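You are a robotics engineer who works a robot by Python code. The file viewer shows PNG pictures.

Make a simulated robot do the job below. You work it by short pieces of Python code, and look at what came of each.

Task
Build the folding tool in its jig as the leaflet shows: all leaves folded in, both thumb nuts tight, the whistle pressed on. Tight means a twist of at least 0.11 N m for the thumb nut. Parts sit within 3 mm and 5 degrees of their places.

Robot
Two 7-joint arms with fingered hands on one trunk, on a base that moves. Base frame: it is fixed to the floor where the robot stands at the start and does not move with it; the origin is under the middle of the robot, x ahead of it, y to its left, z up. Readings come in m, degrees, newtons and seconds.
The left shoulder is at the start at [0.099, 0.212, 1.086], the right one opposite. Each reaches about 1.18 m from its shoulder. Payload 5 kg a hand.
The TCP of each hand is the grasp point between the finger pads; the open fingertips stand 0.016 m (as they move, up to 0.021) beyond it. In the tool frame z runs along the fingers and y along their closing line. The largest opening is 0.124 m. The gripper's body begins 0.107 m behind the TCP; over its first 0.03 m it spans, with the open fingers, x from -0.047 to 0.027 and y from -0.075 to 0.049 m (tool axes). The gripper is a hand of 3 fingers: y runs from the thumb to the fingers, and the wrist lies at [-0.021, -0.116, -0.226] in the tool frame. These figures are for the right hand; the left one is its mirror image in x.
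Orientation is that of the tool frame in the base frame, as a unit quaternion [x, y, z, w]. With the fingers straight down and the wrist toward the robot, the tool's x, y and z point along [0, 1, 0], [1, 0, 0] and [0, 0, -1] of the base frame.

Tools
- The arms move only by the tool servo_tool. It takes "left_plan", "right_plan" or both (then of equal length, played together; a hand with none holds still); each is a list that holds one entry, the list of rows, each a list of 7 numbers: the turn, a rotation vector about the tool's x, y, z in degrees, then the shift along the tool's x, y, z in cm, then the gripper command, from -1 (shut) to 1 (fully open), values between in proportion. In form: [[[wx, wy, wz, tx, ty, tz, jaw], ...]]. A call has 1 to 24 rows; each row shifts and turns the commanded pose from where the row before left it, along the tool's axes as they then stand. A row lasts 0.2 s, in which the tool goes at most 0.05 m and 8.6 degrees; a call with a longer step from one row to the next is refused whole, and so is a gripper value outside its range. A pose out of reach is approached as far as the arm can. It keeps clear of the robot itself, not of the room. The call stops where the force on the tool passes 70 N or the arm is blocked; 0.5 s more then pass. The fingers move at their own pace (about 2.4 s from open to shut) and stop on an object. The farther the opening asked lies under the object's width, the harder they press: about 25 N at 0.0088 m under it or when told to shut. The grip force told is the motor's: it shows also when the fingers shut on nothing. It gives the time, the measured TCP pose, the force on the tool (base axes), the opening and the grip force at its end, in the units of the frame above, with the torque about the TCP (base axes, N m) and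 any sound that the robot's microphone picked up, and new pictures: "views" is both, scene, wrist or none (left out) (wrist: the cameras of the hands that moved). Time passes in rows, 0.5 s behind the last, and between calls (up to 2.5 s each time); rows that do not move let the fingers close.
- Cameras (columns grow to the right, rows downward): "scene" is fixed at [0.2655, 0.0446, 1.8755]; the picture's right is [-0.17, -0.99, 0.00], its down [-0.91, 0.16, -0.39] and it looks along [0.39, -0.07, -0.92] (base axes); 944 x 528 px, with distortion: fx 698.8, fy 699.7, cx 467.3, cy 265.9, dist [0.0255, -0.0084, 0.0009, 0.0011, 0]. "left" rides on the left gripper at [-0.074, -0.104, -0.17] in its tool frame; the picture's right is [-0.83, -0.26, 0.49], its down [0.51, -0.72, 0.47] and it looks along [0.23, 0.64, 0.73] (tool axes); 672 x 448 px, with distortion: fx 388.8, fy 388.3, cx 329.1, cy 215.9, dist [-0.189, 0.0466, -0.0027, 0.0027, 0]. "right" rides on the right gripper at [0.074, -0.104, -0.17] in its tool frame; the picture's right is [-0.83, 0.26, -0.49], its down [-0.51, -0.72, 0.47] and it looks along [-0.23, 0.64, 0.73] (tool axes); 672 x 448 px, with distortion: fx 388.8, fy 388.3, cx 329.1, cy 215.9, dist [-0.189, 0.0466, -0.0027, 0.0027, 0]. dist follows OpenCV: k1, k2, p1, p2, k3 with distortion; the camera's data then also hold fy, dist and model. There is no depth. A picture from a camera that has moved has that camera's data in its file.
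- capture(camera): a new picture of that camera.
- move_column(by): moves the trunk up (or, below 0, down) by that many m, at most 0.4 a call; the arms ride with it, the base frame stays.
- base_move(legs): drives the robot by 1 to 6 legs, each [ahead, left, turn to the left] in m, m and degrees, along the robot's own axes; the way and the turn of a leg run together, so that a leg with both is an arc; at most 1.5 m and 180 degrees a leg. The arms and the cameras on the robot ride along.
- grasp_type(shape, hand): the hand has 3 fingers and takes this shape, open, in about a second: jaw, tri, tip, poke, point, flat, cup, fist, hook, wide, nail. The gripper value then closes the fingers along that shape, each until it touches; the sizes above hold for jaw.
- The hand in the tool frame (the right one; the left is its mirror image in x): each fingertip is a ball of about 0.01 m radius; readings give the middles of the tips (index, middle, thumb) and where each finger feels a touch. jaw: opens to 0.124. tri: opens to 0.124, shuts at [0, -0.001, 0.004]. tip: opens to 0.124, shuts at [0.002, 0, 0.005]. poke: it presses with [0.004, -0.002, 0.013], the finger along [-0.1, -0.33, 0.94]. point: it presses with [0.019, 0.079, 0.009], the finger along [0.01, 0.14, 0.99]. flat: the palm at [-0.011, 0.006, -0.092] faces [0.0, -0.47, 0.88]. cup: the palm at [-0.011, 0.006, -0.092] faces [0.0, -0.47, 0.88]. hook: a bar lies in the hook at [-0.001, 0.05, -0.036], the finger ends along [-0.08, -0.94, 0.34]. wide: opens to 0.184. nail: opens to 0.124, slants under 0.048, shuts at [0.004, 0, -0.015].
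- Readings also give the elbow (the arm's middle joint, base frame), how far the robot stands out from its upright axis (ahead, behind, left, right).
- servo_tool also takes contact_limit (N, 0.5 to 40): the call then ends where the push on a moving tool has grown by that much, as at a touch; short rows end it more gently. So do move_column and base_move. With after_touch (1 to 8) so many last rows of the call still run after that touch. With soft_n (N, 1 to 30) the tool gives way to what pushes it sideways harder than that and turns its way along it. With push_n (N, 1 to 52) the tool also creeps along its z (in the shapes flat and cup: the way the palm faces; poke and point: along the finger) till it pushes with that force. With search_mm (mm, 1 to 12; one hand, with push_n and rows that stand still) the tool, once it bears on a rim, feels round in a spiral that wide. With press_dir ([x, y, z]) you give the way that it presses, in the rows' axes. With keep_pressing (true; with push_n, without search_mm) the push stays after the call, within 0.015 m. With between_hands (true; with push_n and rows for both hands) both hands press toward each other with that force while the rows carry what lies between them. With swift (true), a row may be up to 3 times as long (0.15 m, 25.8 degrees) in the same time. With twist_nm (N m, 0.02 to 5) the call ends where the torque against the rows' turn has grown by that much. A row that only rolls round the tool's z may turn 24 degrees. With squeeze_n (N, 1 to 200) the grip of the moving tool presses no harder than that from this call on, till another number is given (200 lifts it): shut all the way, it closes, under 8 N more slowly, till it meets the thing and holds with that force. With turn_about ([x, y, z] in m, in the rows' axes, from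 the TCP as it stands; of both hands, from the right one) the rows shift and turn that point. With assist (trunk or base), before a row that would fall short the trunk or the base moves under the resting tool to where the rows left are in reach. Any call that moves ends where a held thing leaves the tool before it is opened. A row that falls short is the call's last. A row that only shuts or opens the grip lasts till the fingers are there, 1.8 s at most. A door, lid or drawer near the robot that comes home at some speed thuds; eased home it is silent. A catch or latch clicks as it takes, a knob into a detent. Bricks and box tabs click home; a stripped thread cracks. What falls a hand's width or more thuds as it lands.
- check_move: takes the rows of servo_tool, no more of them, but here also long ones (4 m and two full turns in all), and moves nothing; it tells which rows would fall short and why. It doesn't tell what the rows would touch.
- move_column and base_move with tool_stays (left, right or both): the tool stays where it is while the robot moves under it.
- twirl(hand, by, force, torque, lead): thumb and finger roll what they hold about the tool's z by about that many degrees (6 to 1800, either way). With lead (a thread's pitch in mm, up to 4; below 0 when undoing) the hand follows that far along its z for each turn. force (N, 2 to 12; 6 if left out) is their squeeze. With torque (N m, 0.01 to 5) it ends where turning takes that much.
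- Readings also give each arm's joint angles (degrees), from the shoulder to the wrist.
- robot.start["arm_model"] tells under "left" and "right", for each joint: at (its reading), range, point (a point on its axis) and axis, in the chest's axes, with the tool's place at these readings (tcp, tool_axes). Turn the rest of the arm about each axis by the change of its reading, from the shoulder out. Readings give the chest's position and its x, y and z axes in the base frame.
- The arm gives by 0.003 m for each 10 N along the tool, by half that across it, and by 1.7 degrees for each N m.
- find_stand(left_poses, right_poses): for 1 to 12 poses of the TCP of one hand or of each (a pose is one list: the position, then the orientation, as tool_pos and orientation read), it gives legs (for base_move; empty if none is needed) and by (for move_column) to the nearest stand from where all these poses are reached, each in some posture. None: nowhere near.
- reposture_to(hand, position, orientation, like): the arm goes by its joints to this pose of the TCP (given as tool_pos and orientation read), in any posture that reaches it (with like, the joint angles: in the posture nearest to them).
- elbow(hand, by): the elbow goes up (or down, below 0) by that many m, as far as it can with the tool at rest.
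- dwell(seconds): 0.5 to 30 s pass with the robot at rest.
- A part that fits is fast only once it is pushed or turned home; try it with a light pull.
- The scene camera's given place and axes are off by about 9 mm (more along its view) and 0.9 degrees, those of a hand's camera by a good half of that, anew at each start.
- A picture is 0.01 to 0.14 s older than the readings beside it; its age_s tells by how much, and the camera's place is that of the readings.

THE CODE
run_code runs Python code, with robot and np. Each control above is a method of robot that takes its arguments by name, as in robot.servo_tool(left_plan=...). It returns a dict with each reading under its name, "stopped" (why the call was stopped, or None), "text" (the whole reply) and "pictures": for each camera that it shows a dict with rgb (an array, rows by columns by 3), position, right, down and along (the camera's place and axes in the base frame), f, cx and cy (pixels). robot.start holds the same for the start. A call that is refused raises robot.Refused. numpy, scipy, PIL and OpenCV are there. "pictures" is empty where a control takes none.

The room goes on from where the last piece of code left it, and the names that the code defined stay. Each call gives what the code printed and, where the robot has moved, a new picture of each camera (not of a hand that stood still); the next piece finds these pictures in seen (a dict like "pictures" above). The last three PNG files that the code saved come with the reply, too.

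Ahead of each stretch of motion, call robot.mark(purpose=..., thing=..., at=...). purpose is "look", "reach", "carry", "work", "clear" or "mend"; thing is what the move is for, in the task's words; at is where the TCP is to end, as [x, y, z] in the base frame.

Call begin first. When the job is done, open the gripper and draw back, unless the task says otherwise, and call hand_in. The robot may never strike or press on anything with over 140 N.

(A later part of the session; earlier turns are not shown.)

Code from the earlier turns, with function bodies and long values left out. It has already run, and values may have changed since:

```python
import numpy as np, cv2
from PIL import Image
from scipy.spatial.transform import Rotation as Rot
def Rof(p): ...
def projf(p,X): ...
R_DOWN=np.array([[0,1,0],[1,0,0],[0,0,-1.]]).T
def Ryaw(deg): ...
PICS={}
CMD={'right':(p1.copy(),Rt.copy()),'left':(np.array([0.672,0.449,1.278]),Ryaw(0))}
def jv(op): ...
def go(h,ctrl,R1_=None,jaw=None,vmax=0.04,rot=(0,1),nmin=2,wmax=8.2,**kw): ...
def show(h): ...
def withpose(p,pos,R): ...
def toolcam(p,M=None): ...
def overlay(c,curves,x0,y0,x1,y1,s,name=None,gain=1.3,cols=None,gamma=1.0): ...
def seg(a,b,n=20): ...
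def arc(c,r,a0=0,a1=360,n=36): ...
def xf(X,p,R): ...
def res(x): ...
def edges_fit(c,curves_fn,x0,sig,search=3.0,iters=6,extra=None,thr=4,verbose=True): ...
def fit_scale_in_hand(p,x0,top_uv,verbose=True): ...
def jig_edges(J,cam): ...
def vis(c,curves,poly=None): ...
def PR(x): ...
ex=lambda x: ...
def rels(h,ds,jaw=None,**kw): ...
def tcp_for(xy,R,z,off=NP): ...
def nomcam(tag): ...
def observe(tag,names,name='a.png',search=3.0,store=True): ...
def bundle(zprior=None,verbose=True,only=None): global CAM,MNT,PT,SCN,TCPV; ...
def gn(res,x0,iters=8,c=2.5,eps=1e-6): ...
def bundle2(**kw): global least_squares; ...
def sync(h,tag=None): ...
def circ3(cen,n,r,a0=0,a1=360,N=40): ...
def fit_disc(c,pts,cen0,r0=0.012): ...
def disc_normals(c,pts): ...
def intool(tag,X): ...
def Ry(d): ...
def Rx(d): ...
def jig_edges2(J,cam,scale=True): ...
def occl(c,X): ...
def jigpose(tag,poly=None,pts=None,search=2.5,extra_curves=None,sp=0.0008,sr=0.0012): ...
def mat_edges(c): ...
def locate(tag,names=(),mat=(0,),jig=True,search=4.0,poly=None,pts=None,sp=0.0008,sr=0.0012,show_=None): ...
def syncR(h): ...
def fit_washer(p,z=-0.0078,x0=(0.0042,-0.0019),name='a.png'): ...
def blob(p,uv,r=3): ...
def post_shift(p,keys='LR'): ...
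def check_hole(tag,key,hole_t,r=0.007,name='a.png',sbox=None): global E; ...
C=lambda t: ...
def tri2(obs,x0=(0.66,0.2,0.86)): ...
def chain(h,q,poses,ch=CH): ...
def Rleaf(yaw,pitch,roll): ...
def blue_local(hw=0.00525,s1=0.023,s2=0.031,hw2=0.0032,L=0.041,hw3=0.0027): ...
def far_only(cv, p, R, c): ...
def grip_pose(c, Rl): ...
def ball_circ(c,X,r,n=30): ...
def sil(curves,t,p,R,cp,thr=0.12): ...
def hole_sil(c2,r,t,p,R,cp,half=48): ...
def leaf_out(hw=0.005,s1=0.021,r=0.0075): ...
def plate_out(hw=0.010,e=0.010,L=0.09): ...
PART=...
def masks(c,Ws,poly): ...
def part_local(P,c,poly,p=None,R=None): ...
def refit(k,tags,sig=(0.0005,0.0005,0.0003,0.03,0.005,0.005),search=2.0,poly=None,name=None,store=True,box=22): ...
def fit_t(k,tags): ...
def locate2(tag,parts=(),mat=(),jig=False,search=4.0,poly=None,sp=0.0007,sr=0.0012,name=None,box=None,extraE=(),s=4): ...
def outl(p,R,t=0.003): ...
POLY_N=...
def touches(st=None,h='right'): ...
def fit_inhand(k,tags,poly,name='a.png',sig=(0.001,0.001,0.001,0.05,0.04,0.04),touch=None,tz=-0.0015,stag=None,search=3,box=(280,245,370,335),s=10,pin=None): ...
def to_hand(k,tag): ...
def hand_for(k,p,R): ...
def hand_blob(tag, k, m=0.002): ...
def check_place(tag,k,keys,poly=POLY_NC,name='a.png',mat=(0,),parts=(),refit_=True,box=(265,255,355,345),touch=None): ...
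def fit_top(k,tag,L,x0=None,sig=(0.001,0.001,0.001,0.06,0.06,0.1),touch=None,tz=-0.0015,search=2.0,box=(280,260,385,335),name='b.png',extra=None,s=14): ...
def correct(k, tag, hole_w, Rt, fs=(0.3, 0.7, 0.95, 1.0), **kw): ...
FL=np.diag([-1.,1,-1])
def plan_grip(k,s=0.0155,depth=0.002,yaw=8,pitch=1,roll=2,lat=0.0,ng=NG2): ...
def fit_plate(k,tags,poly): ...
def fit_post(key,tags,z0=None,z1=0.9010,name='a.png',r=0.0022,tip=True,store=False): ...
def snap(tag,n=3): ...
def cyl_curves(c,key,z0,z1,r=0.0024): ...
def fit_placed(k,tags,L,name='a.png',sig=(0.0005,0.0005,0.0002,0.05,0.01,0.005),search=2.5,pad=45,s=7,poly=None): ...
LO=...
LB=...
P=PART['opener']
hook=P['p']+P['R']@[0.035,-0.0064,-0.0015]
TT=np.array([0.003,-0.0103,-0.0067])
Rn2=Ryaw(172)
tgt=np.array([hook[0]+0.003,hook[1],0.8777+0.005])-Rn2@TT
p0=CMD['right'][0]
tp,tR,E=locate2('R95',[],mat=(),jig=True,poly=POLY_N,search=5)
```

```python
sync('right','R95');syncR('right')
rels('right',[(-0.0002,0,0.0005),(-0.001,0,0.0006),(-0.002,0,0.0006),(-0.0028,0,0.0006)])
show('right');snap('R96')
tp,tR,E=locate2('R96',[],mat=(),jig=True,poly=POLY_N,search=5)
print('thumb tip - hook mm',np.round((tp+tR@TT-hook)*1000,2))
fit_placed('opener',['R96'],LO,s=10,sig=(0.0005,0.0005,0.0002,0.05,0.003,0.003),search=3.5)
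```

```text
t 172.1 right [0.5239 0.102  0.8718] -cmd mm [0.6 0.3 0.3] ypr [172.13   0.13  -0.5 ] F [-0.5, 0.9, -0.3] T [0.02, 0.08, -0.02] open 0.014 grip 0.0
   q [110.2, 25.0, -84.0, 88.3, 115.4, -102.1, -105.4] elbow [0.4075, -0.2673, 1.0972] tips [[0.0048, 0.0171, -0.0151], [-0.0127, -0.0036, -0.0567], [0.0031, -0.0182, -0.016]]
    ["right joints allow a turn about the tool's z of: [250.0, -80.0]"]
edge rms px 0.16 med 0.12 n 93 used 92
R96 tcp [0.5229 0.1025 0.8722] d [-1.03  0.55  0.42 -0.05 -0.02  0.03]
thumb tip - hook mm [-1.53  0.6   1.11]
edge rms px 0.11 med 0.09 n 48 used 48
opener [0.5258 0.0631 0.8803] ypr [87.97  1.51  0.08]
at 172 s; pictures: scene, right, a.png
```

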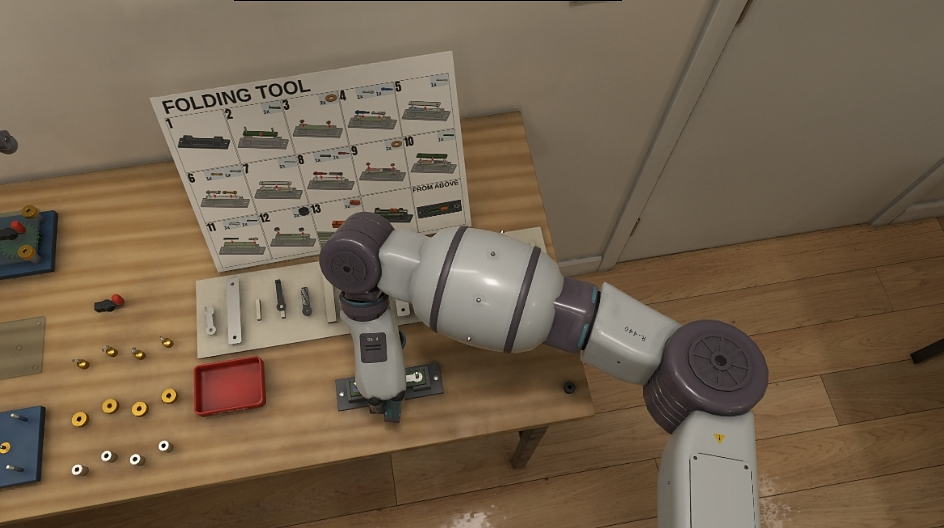

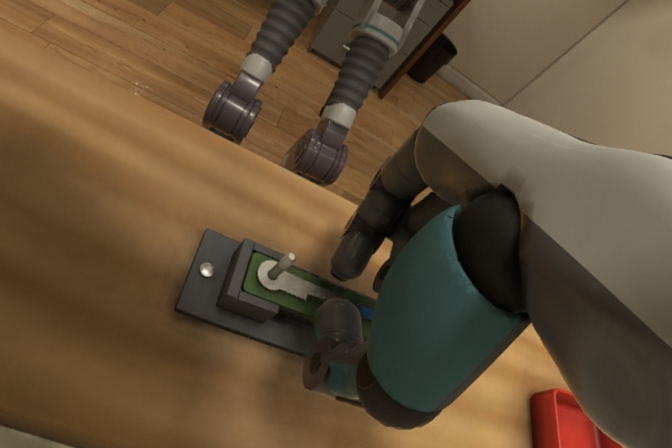

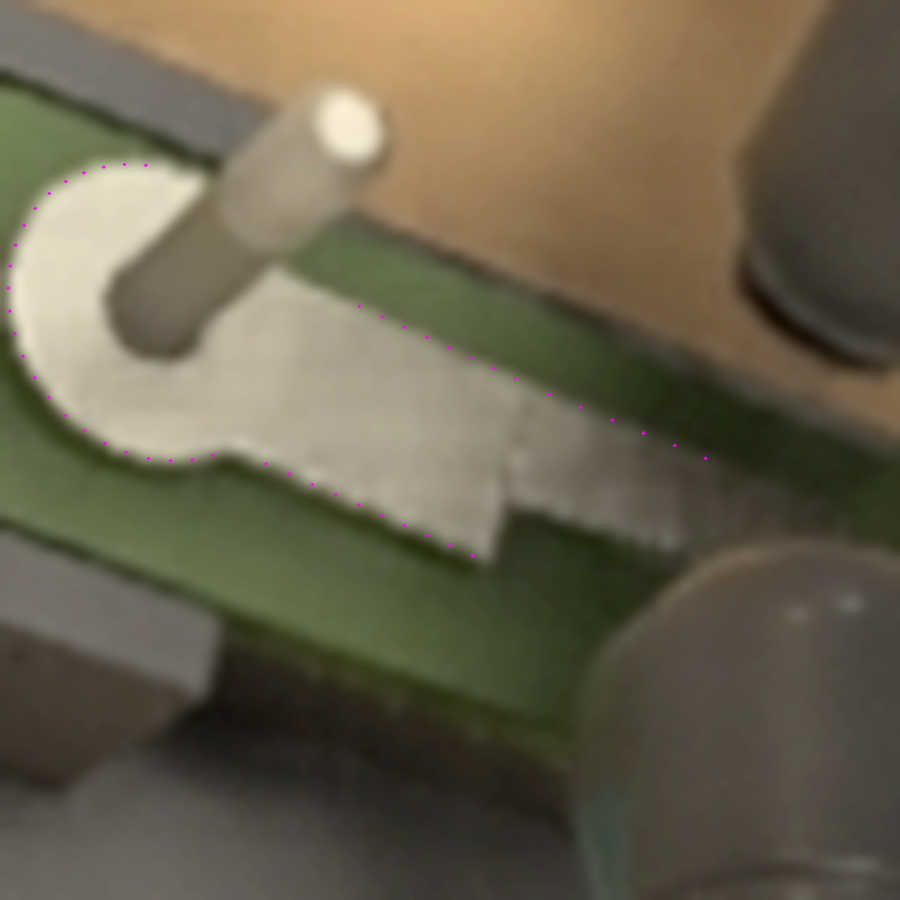

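```python
rels('right',[(-0.0005,0,-0.0002),(-0.0009,0,-0.0003)])
PART['top'].update(p=PART['top']['p']+[0.00009,0.0,-0.0002],R=Rleaf(-0.002,0,0));
PART['liner2'].update(p=np.array([0.6411,0.0699,0.8647]),R=Rleaf(-0.0027,0,0))
NG3=np.array([0.003,0.0003,-0.0065])
P=PART['liner2'];pg,Rg=plan_grip('liner2',s=0.045,depth=0.0013,yaw=7,pitch=-2,roll=-3,ng=NG3);print(pg,Rot.from_matrix(Rg@R_DOWN.T).as_euler('ZYX',degrees=True))
robot.mark(purpose='reach',thing='liner',at=[float(v) for v in pg])
sync('right');p0=CMD['right'][0]
go('right',[p0+[0.002,0,0.085],pg+[-0.05,0.01,0.09],pg+[0,0,0.04],pg+[0,0,0.011]],Rg,jaw=jv(0.017),vmax=0.025,rot=(0.22,0.95),wmax=8.4)
show('right');snap('R97')
tp,tR,E=locate2('R97',['yellow','ring','file'],mat=(),jig=True,poly=POLY_N,search=5)
refit('liner2',['R97'],sig=(0.0007,0.0007,0.0001,0.01,0.0005,0.0005),poly=POLY_N,name='a.png',box=50,store=False)
print('pinch in part',np.round(P['R'].T@(tp+tR@NG3-P['p'])*1000,1),'move',np.round((pg-tp)*1000,1))
fit_placed('opener',['SR97'],LO,name='b.png',pad=22,s=16)
```

```text
[0.6893 0.0694 0.857 ] [82.8385 -3.2213 -1.6193]
t 176.5 right [0.689  0.0692 0.8679] -cmd mm [-0.3 -0.2 -0.1] ypr [82.46 -2.51 -1.44] F [-0.4, 1.0, 0.3] T [0.0, 0.03, -0.04] open 0.016 grip 0.1
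   q [109.9, 36.8, -83.1, 84.6, 105.6, -57.0, -43.3] elbow [0.3613, -0.3591, 1.1012] tips [[0.0051, 0.0177, -0.0133], [-0.0127, -0.0036, -0.0567], [0.0029, -0.0187, -0.0157]]
    ["right joints allow a turn about the tool's z of: [200.0, -140.0]"]
edge rms px 0.22 med 0.15 n 245 used 230
R97 tcp [0.6899 0.0695 0.8676] d [ 0.92  0.26 -0.35  0.04 -0.04  0.16]
edge rms px 0.33 med 0.29 n 72 used 61
liner2 d [ 0.26 -0.22 -0.03] [ 0.41  0.   -0.  ]
pinch in part [45.7  0.1  9.3] move [ -0.7  -0.  -10.6]
edge rms px 0.12 med 0.08 n 50 used 50
opener [0.5261 0.0636 0.8803] ypr [88.98  1.51  0.09]
at 176 s; pictures: scene, right, a.png, b.png
```

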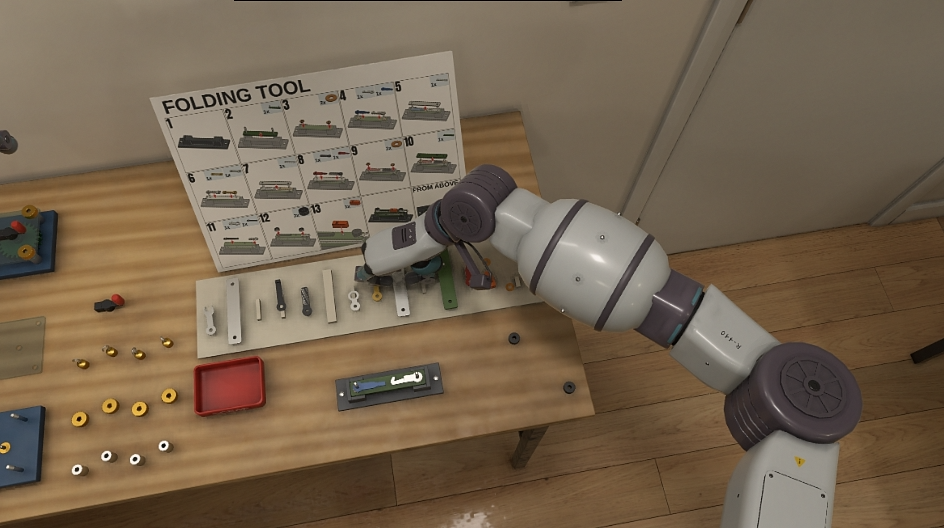

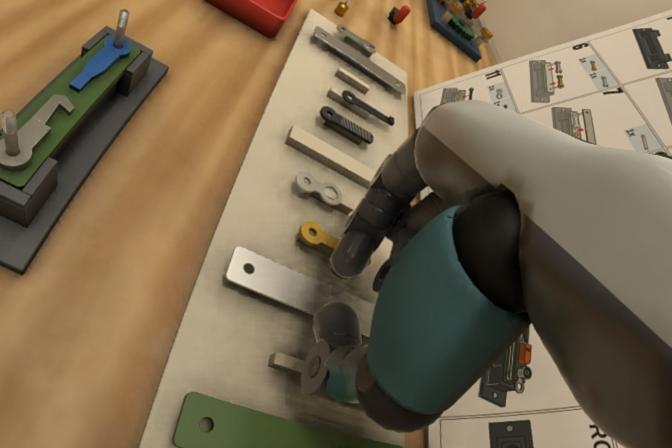

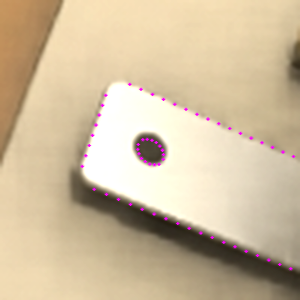

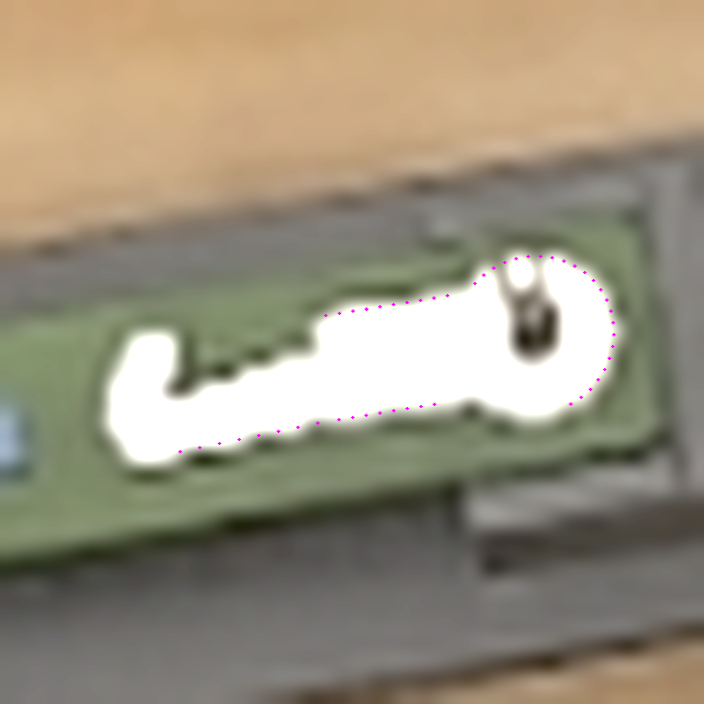

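```python
sync('right','R97');syncR('right')
rels('right',[(-0.0002,0,-z/1000) for z in (1.5,4,6.5,8.5,9.8,10.8)],contact_limit=2.5)
show('right');snap('R98')
tp,tR,E=locate2('R98',['yellow','ring','file'],mat=(),jig=True,poly=POLY_N,search=5)
print('pinch in part',np.round(P['R'].T@(tp+tR@NG3-P['p'])*1000,1),'move',np.round((pg-tp)*1000,1))
overlay(CAM['R98'],E+[xf(X,P['p'],P['R']) for X in part_local(P,CAM['R98'],[])],215,190,395,360,7,'a.png',gain=1.3,gamma=0.8,cols=[(255,0,255)]*60)
```

```text
t 178.1 right [0.6887 0.0681 0.8563] -cmd mm [-1.  -1.4 -0.5] ypr [82.58 -2.73 -1.43] F [-0.5, 0.6, 0.3] T [-0.01, 0.01, -0.02] open 0.016 grip 0.1
   q [109.0, 36.7, -83.1, 84.4, 105.2, -56.5, -43.8] elbow [0.364, -0.3576, 1.0964] tips [[0.0051, 0.0177, -0.0133], [-0.0127, -0.0036, -0.0567], [0.0029, -0.0187, -0.0157]]
    ['right_touch: [[0.0003, 0.0115, -0.0066], -, -]', "right joints allow a turn about the tool's z of: [200.0, -140.0]"]
edge rms px 0.23 med 0.16 n 245 used 228
R98 tcp [0.6894 0.0692 0.8573] d [ 0.72  1.07  1.02 -0.1  -0.05  0.13]
pinch in part [45.2 -0.2 -1. ] move [-0.2  0.3 -0.3]
at 178 s; pictures: scene, right, a.png
```

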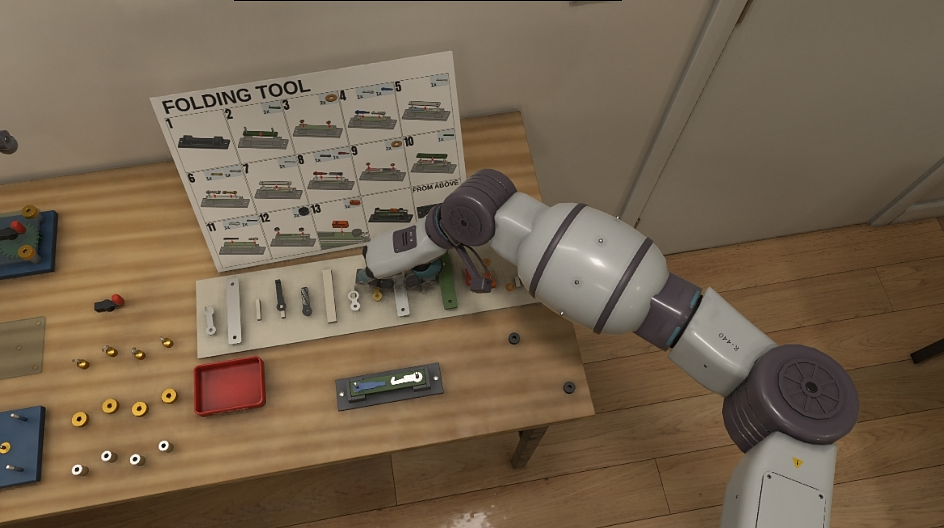

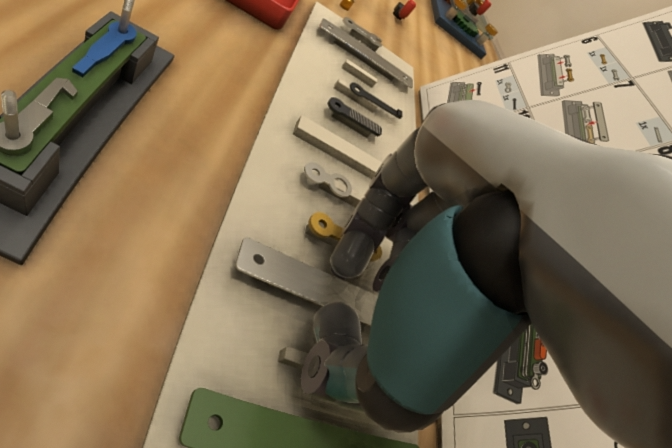

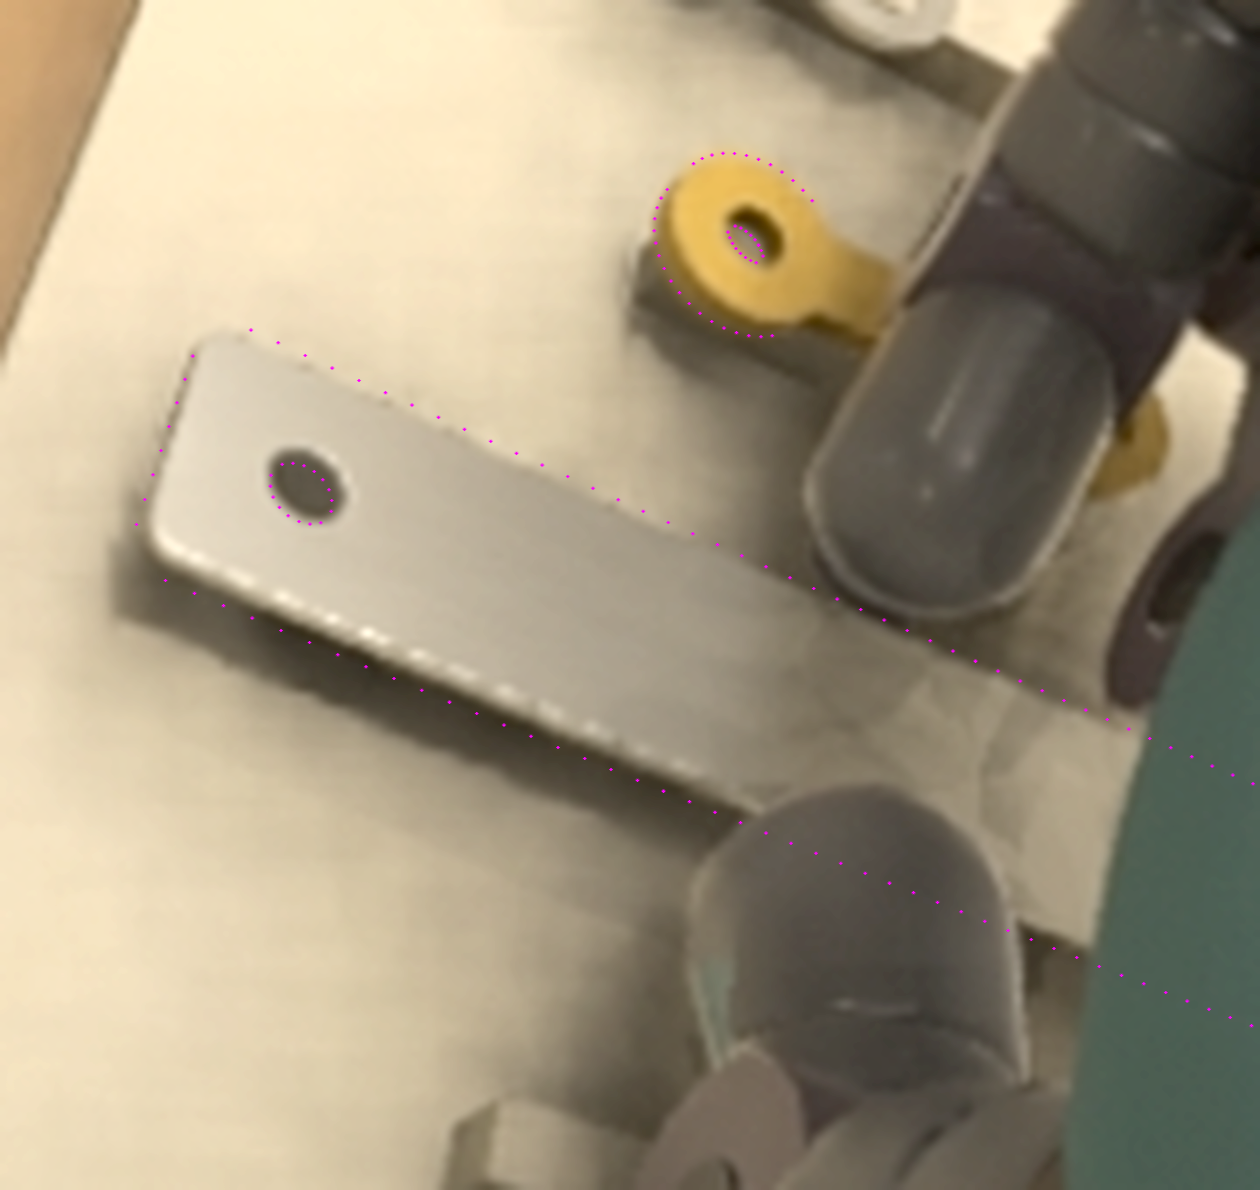

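```python
rels('right',[(0,0.0003,0),(0,0.0003,0)],jaw=jv(0.0202))
show('right');snap('R99')
tp,tR,E=locate2('R99',['yellow','ring','file'],mat=(),jig=True,poly=POLY_N,search=5)
print('pinch in part',np.round(P['R'].T@(tp+tR@NG3-P['p'])*1000,1),'move',np.round((pg-tp)*1000,1))
overlay(CAM['R99'],E+[xf(X,P['p'],P['R']) for X in part_local(P,CAM['R99'],[])],215,190,395,360,7,'a.png',gain=1.3,gamma=0.8,cols=[(255,0,255)]*60)
```

```text
t 178.9 right [0.6887 0.0679 0.8561] -cmd mm [-1.  -1.9 -0.7] ypr [82.58 -2.73 -1.43] F [0.6, -0.1, 0.6] T [0.02, 0.0, 0.01] open 0.0208 grip 0.1
   q [109.0, 36.7, -83.1, 84.4, 105.2, -56.5, -43.8] elbow [0.3619, -0.3573, 1.0961] tips [[0.0049, 0.0195, -0.0144], [-0.0127, -0.0036, -0.0567], [0.0019, -0.0219, -0.0166]]
    ["right joints allow a turn about the tool's z of: [200.0, -140.0]"]
edge rms px 0.21 med 0.16 n 245 used 223
R99 tcp [0.6895 0.069  0.8572] d [ 0.78  1.11  1.1  -0.09 -0.08  0.11]
pinch in part [45.2 -0.4 -1.1] move [-0.2  0.4 -0.2]
at 179 s; pictures: scene, right, a.png
```

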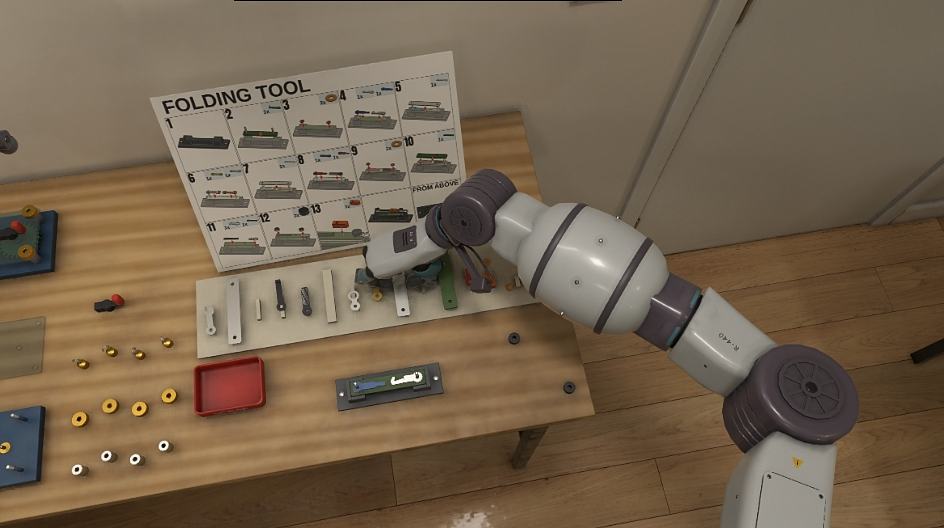

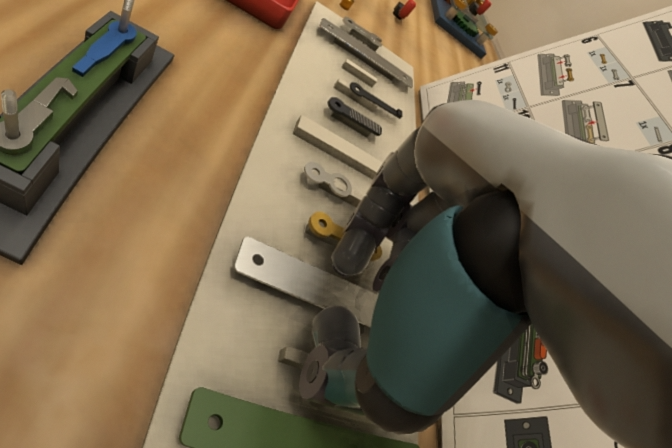

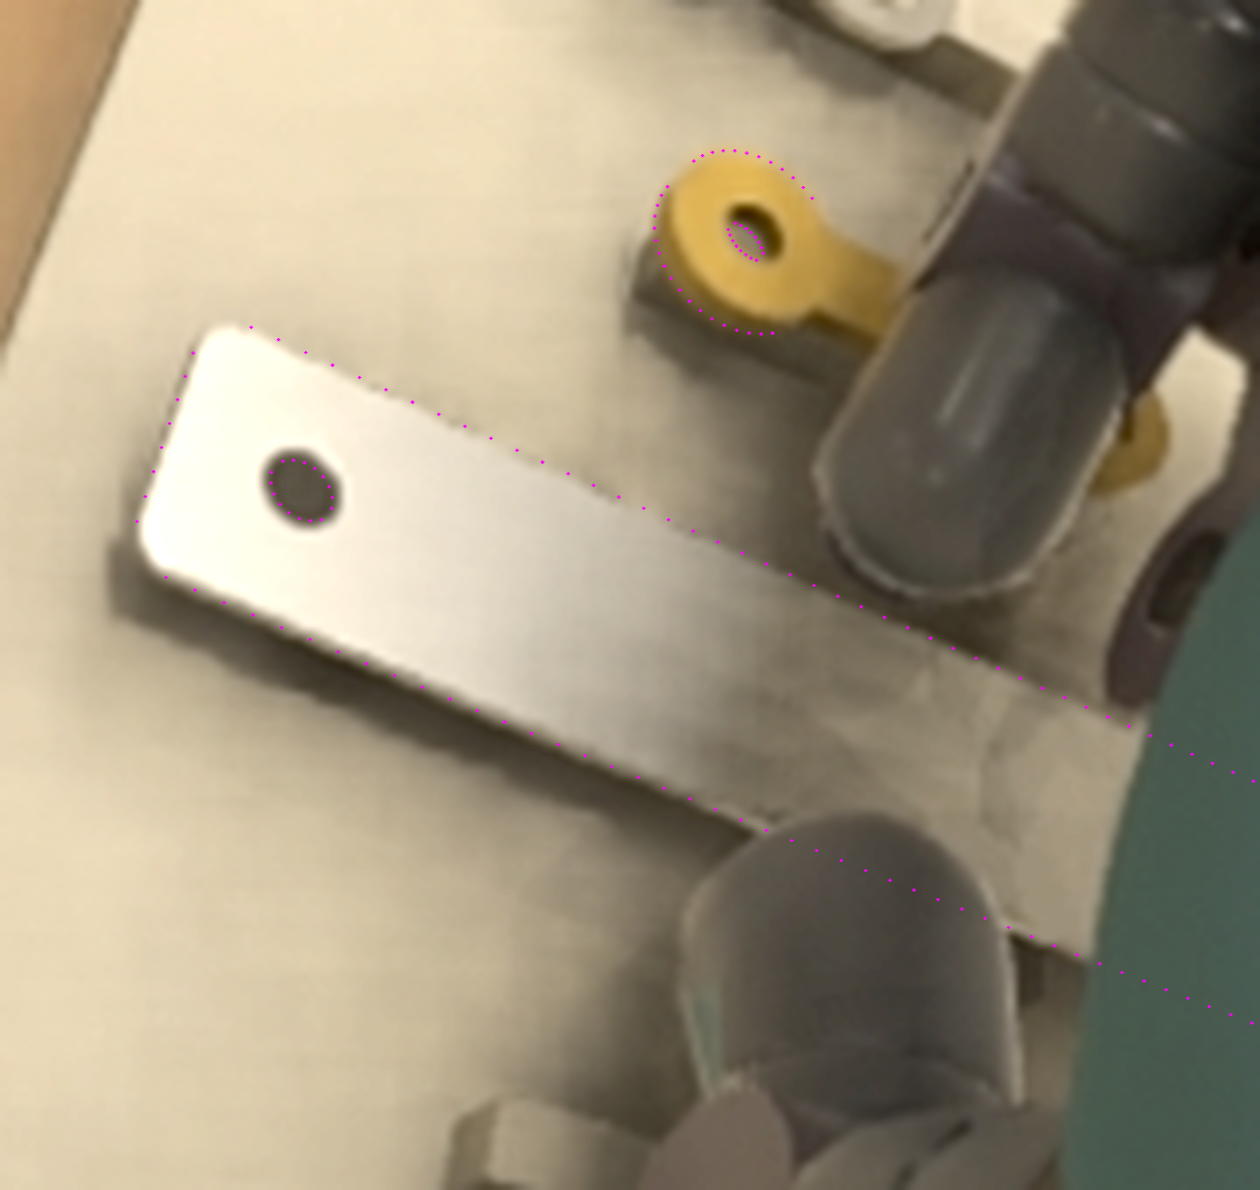

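```python
rels('right',[(0,0.0001,-0.0007),(0,0.0002,-0.0013)],contact_limit=2.0)
show('right');snap('R100')
tp,tR,E=locate2('R100',['yellow','ring','file'],mat=(),jig=True,poly=POLY_N,search=5)
print('pinch in part',np.round(P['R'].T@(tp+tR@NG3-P['p'])*1000,1),'move',np.round((pg-tp)*1000,1))
overlay(CAM['R100'],E+[xf(X,P['p'],P['R']) for X in part_local(P,CAM['R100'],[])],215,190,395,360,6,'a.png',gain=1.3,gamma=0.8,cols=[(255,0,255)]*60)
```

```text
t 179.6 right [0.6877 0.0683 0.8542] -cmd mm [-2.  -1.7 -1.3] ypr [82.58 -2.73 -1.43] F [1.1, 0.4, 0.2] T [-0.01, 0.0, 0.02] open 0.0209 grip 0.1
   q [109.0, 36.8, -83.1, 84.5, 105.1, -56.4, -43.7] elbow [0.3619, -0.3573, 1.0961] tips [[0.0049, 0.0195, -0.0144], [-0.0127, -0.0036, -0.0567], [0.0019, -0.0219, -0.0166]]
    ["right joints allow a turn about the tool's z of: [200.0, -140.0]"]
edge rms px 0.21 med 0.16 n 245 used 218
R100 tcp [0.6885 0.0692 0.856 ] d [ 0.8   0.87  1.83 -0.08 -0.06  0.11]
pinch in part [44.3 -0.2 -2.2] move [0.8 0.3 1. ]
at 180 s; pictures: scene, a.png
```

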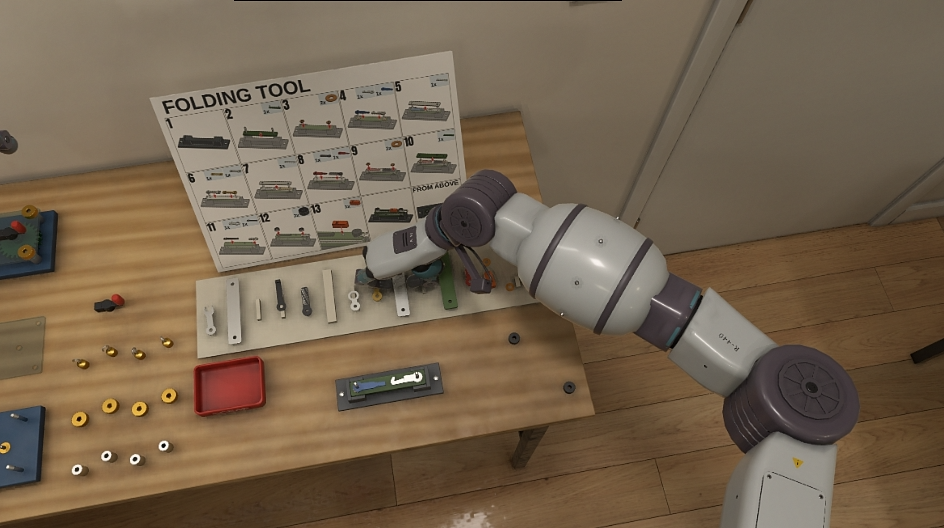

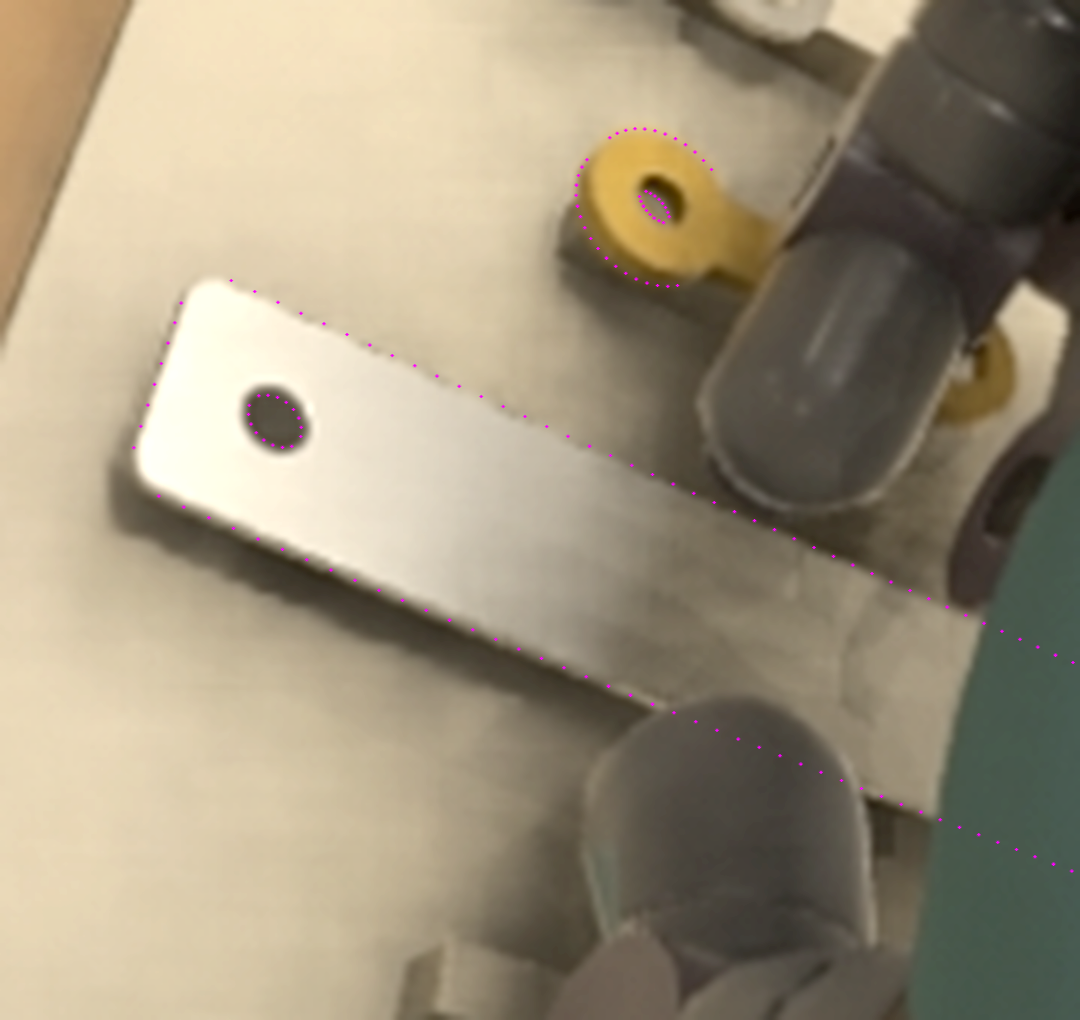

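```python
rels('right',[(0,0,-0.0002),(0,0,-0.0003),(0,0,-0.0003)],jaw=-1,squeeze_n=5)
show('right');snap('R101')
tp,tR,E=locate2('R101',['yellow','ring','file'],mat=(),jig=True,poly=POLY_N,search=5)
print('pinch in part',np.round(P['R'].T@(tp+tR@NG3-P['p'])*1000,1))
overlay(CAM['R101'],E+[xf(X,P['p'],P['R']) for X in part_local(P,CAM['R101'],[])],215,190,395,360,6,'a.png',gain=1.3,gamma=0.8,cols=[(255,0,255)]*60)
```

```text
t 181.2 right [0.6878 0.0683 0.8547] -cmd mm [-1.9 -1.7 -0.5] ypr [82.58 -2.73 -1.43] F [-1.1, 0.4, -0.2] T [-0.01, 0.02, 0.03] open 0.0115 grip 4.7
   q [108.9, 36.8, -83.1, 84.5, 105.1, -56.5, -43.7] elbow [0.3619, -0.3573, 1.0961] tips [[0.0066, 0.0142, -0.0157], [-0.0127, -0.004, -0.0675], [0.0028, -0.0173, -0.0173]]
    ['right_touch: [[0.0031, 0.0083, -0.0077], -, [0.006, -0.0124, -0.0083]]', "right joints allow a turn about the tool's z of: [190.0, -140.0]"]
edge rms px 0.23 med 0.16 n 245 used 228
R101 tcp [0.6885 0.0692 0.8564] d [ 0.72  0.93  1.74 -0.07 -0.04  0.11]
pinch in part [44.3 -0.1 -1.8]
at 181 s; pictures: scene, right, a.png
```

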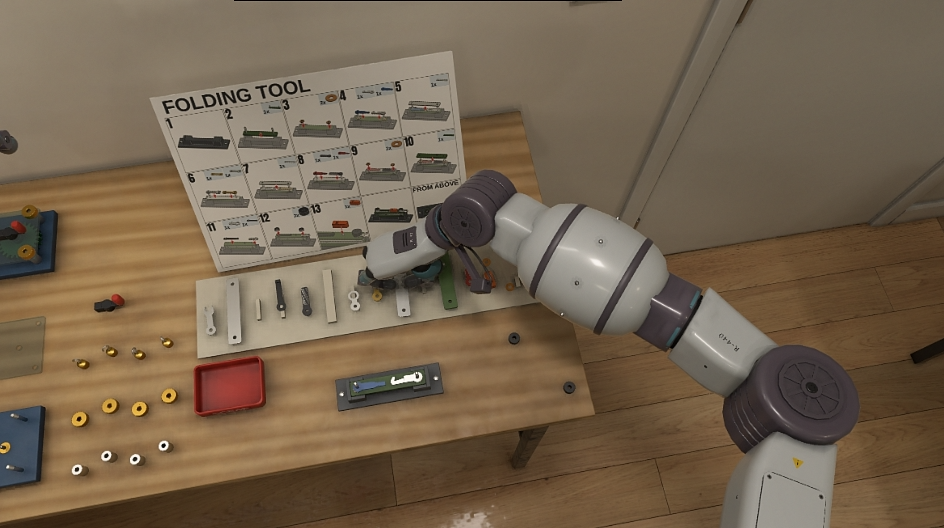

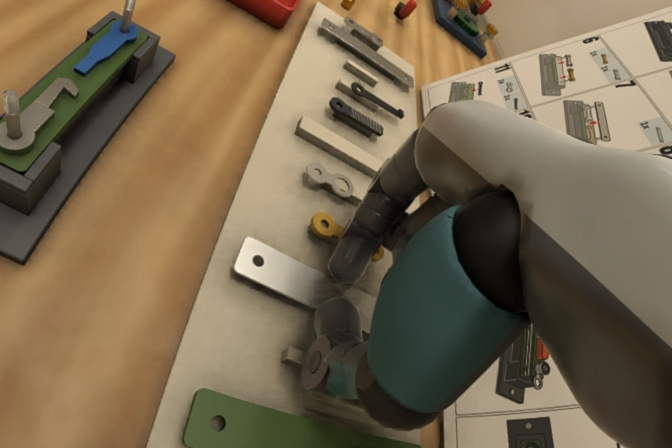

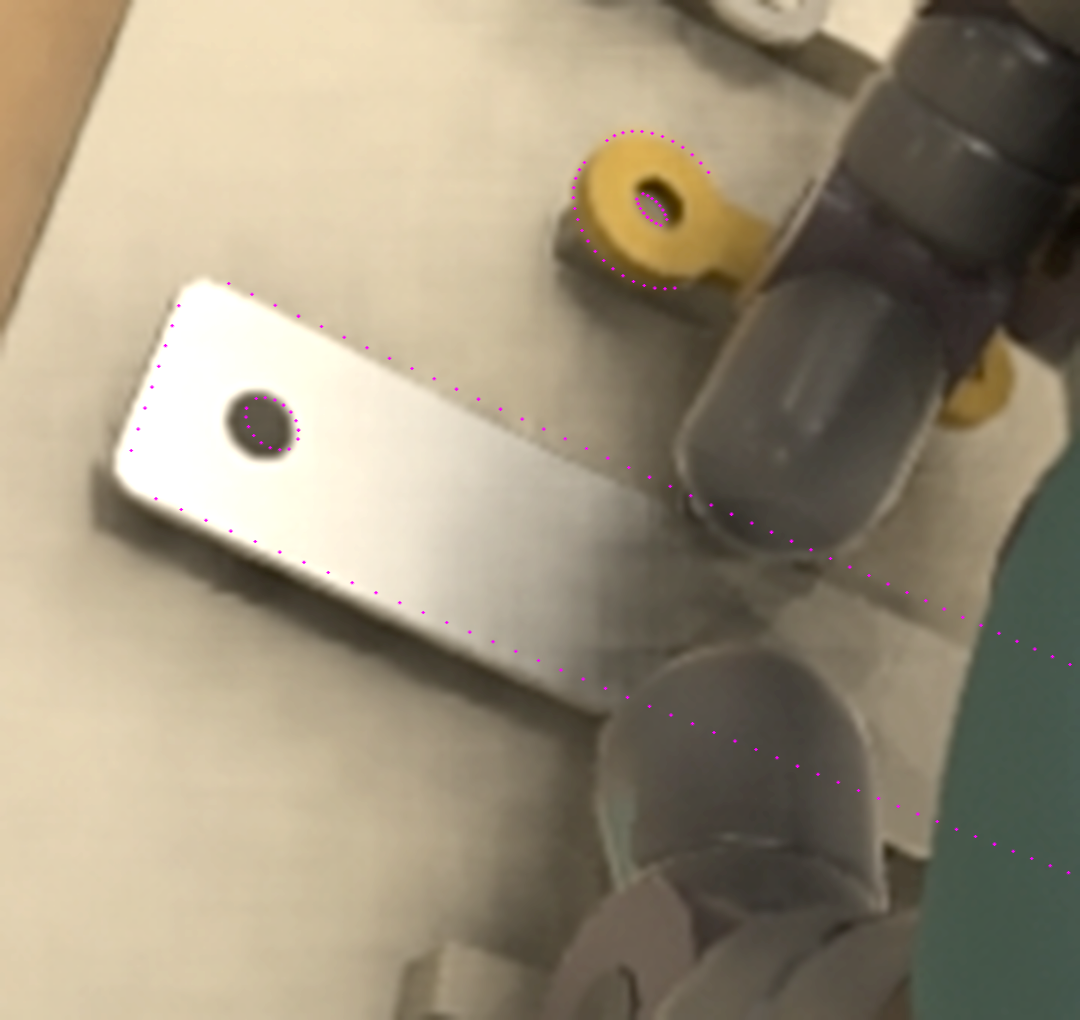

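```python
robot.mark(purpose='carry',thing='liner',at=[0.526,0.108,0.874])
rels('right',[(0,0,z/1000) for z in (1,3,7,12,15)])
show('right');snap('R102')
tp,tR,E=locate2('R102',['yellow','ring','file'],mat=(),jig=True,poly=POLY_N,search=5)
to_hand('liner2','R101');P['tR']=P['tR']@Rleaf(np.radians(-2.3),0,0);P['tp']=P['tp']+[0.001,0,0]
def show_inhand(k,tag,name='a.png',box=(205,215,395,355)):
    P=PART[k];tp,tR=TCPV[tag];pw,Rw_=tp+tR@P['tp'],tR@P['tR'];cS=CAM['S'+tag]
    cv=[xf(X,pw,Rw_) for X in P['out']]+[xf(arc([h[0],h[1],0],0.0027),pw,Rw_) for h in P['holes']]
    i1=overlay(CAM[tag],cv,*box,6,gain=1.2,gamma=0.85,cols=[(255,0,255)]*20)
    u,v=np.round(projf(cS,pw+Rw_@[P['holes'][-1][0]/2,0,0])[0]).astype(int)
    i2=overlay(cS,cv,u-42,v-42,u+42,v+42,10,gain=1.2,gamma=0.85,cols=[(255,0,255)]*20)
    Image.fromarray(np.hstack([i1,cv2.resize(i2,(i1.shape[0],)*2)])).save(name)
show_inhand('liner2','R102')
```

```text
t 182.5 right [0.6903 0.0698 0.8712] -cmd mm [ 0.6 -0.2  1. ] ypr [82.58 -2.73 -1.43] F [0.2, 0.5, -0.4] T [-0.02, -0.02, -0.03] open 0.0109 grip 4.8
   q [109.8, 36.7, -83.1, 84.5, 105.6, -57.1, -43.3] elbow [0.3616, -0.3567, 1.1007] tips [[0.0066, 0.0142, -0.0157], [-0.0127, -0.0037, -0.068], [0.0028, -0.0173, -0.0173]]
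    ['right_touch: [[0.0031, 0.0071, -0.0076], -, [0.0075, -0.0138, -0.0071]]', "right joints allow a turn about the tool's z of: [190.0, -140.0]"]
edge rms px 0.22 med 0.14 n 245 used 228
R102 tcp [0.69   0.0703 0.8718] d [-0.33  0.46  0.57 -0.09 -0.08  0.11]
at 183 s; pictures: scene, right, a.png
```

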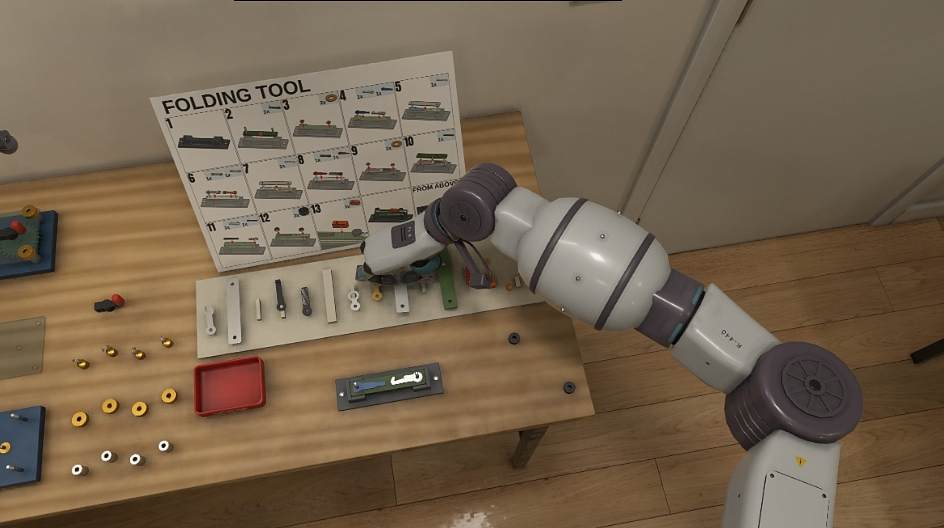

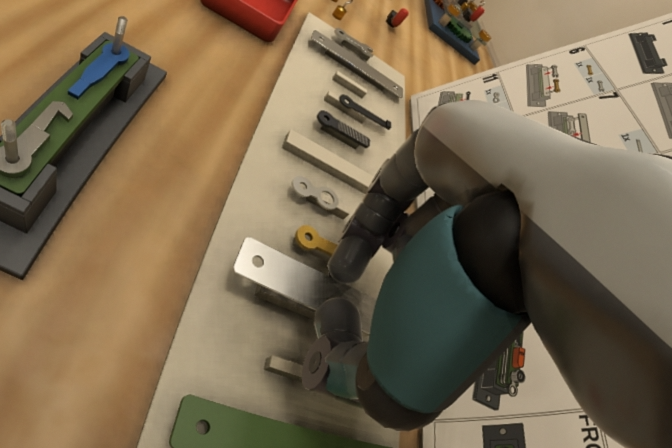

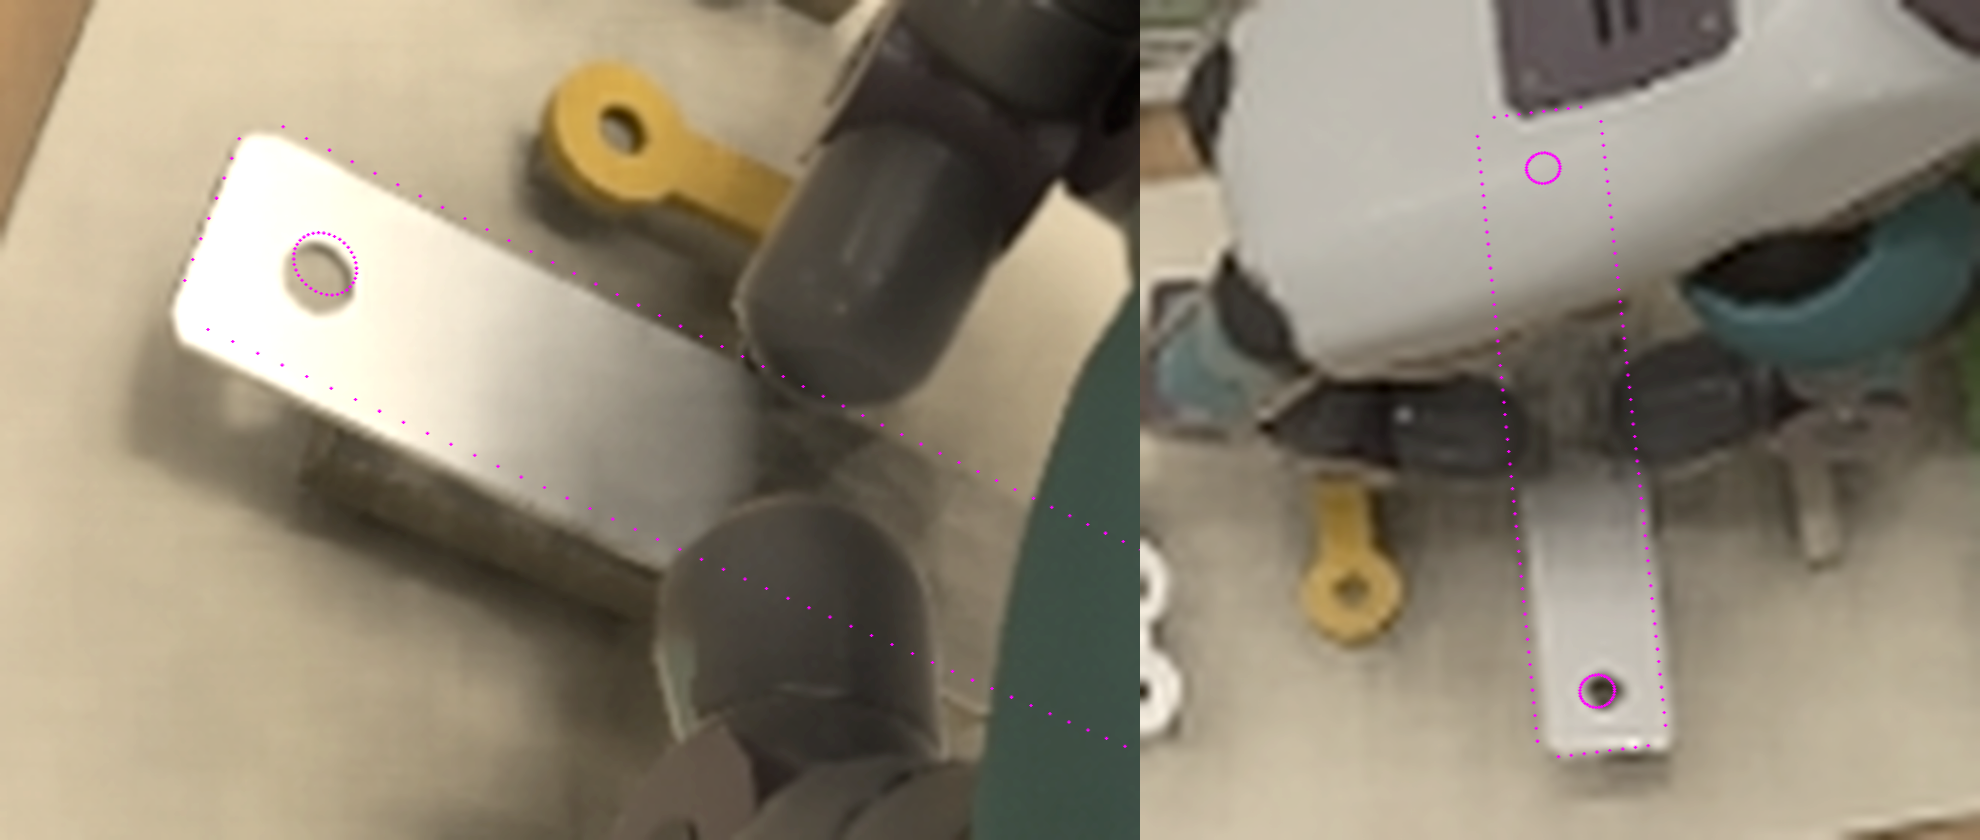

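```python
def plate_L(hw=0.01004,e=0.0099,smax=0.032,smax2=0.030,t_near=0.0004,hr=0.0028):
    return [seg([smax,hw,0],[-e+0.003,hw,0],22),seg([-e,hw-0.003,0],[-e,-hw+0.003,0],10),seg([-e+0.003,-hw,-t_near],[smax2,-hw,-t_near],22),arc([0,0,0],hr,n=20)]
def fit_two(k,tag,Lh,Ls,touch=None,tz=-0.00075,sig=(0.001,0.001,0.001,0.03,0.03,0.05),search=3.0,name='a.png',box=(205,215,395,355),sbias=(0,0),spad=42):
    P=PART[k];tp,tR=TCPV[tag];c=CAM['S'+tag];cS=withpose(c,tR.T@(c['position']-tp),tR.T@Rof(c));cS['cx']=c['cx']+sbias[0];cS['cy']=c['cy']+sbias[1]
    cams=[toolcam(PICS[tag])]+([cS] if Ls else []);pt,Rt=P['tp'],P['tR']
    pose=lambda x:(pt+x[:3],Rt@Rleaf(*x[3:6]))
    f=lambda x:[[xf(X,*pose(x)) for X in L_] for L_ in ([Lh,Ls] if Ls else [Lh])]
    def ex(x):
        if touch is None: return []
        p,R=pose(x);a,b=[R.T@(t-p) for t in touch];return [(a[1]+b[1])/2/0.0007,(a[2]-tz)/0.0007,(b[2]-tz)/0.0007]
    x=edges_fit(cams,f,np.zeros(6),sig,search=search,extra=ex);P['tp'],P['tR']=pose(x)
    print(k,'hole in tool',P['tp'],'ypr',np.round(Rot.from_matrix(FL@P['tR']).as_euler('ZYX',degrees=True),2))
    if touch is not None: print('  touches in part',[np.round(P['tR'].T@(t-P['tp'])*1000,1) for t in touch])
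    cv=f(x);i1=overlay(cams[0],cv[0],*box,6,gain=1.1,gamma=0.9,cols=[(255,0,255)]*30);ims=[i1]
    if Ls:
        u,v=np.round(projf(cS,P['tp']+P['tR']@[P['holes'][-1][0]/2,0,0])[0]).astype(int)
        ims.append(cv2.resize(overlay(cS,cv[1],u-spad,v-spad,u+spad,v+spad,10,gain=1.1,gamma=0.9,cols=[(255,0,255)]*30),(i1.shape[0],)*2))
    if name: Image.fromarray(np.hstack(ims)).save(name)
# scene bias at this place, from the liner as it lay on its rib
c=CAM['SR93'];c=CAM['SR83']
Ls=plate_L(smax=0.022,smax2=0.022,t_near=0)
x=edges_fit(c,lambda x:[xf(X,P['p']+[x[0],x[1],0],P['R']) for X in Ls],[0,0],[0.001,0.001],search=2);b=projf(c,P['p']+[x[0],x[1],0])[0]-projf(c,P['p'])[0];print('scene bias px',b)
T=touches();Tm=[(T[0]+[0.0031,0.0083,-0.0077])/2,(T[2]+[0.006,-0.0124,-0.0083])/2]
P['tp']=P['tp']+[0,-0.001,0]
Lh=plate_L()+[seg([0.060,-0.01004,-0.0004],[0.0635,-0.01004,-0.0004],4)]
fit_two('liner2','R102',Lh,Ls,touch=Tm,sbias=b,search=3.5)
```

```text
edge rms px 0.16 med 0.12 n 74 used 74
scene bias px [-0.0374  0.1764]
edge rms px 0.23 med 0.16 n 152 used 152
liner2 hole in tool [ 0.0477 -0.0062 -0.0094] ypr [4.28 1.3  0.52]
  touches in part [array([45.6, 10.5, -0.8]), array([ 40.4, -10. ,  -0.7])]
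at 183 s; pictures: a.png
```

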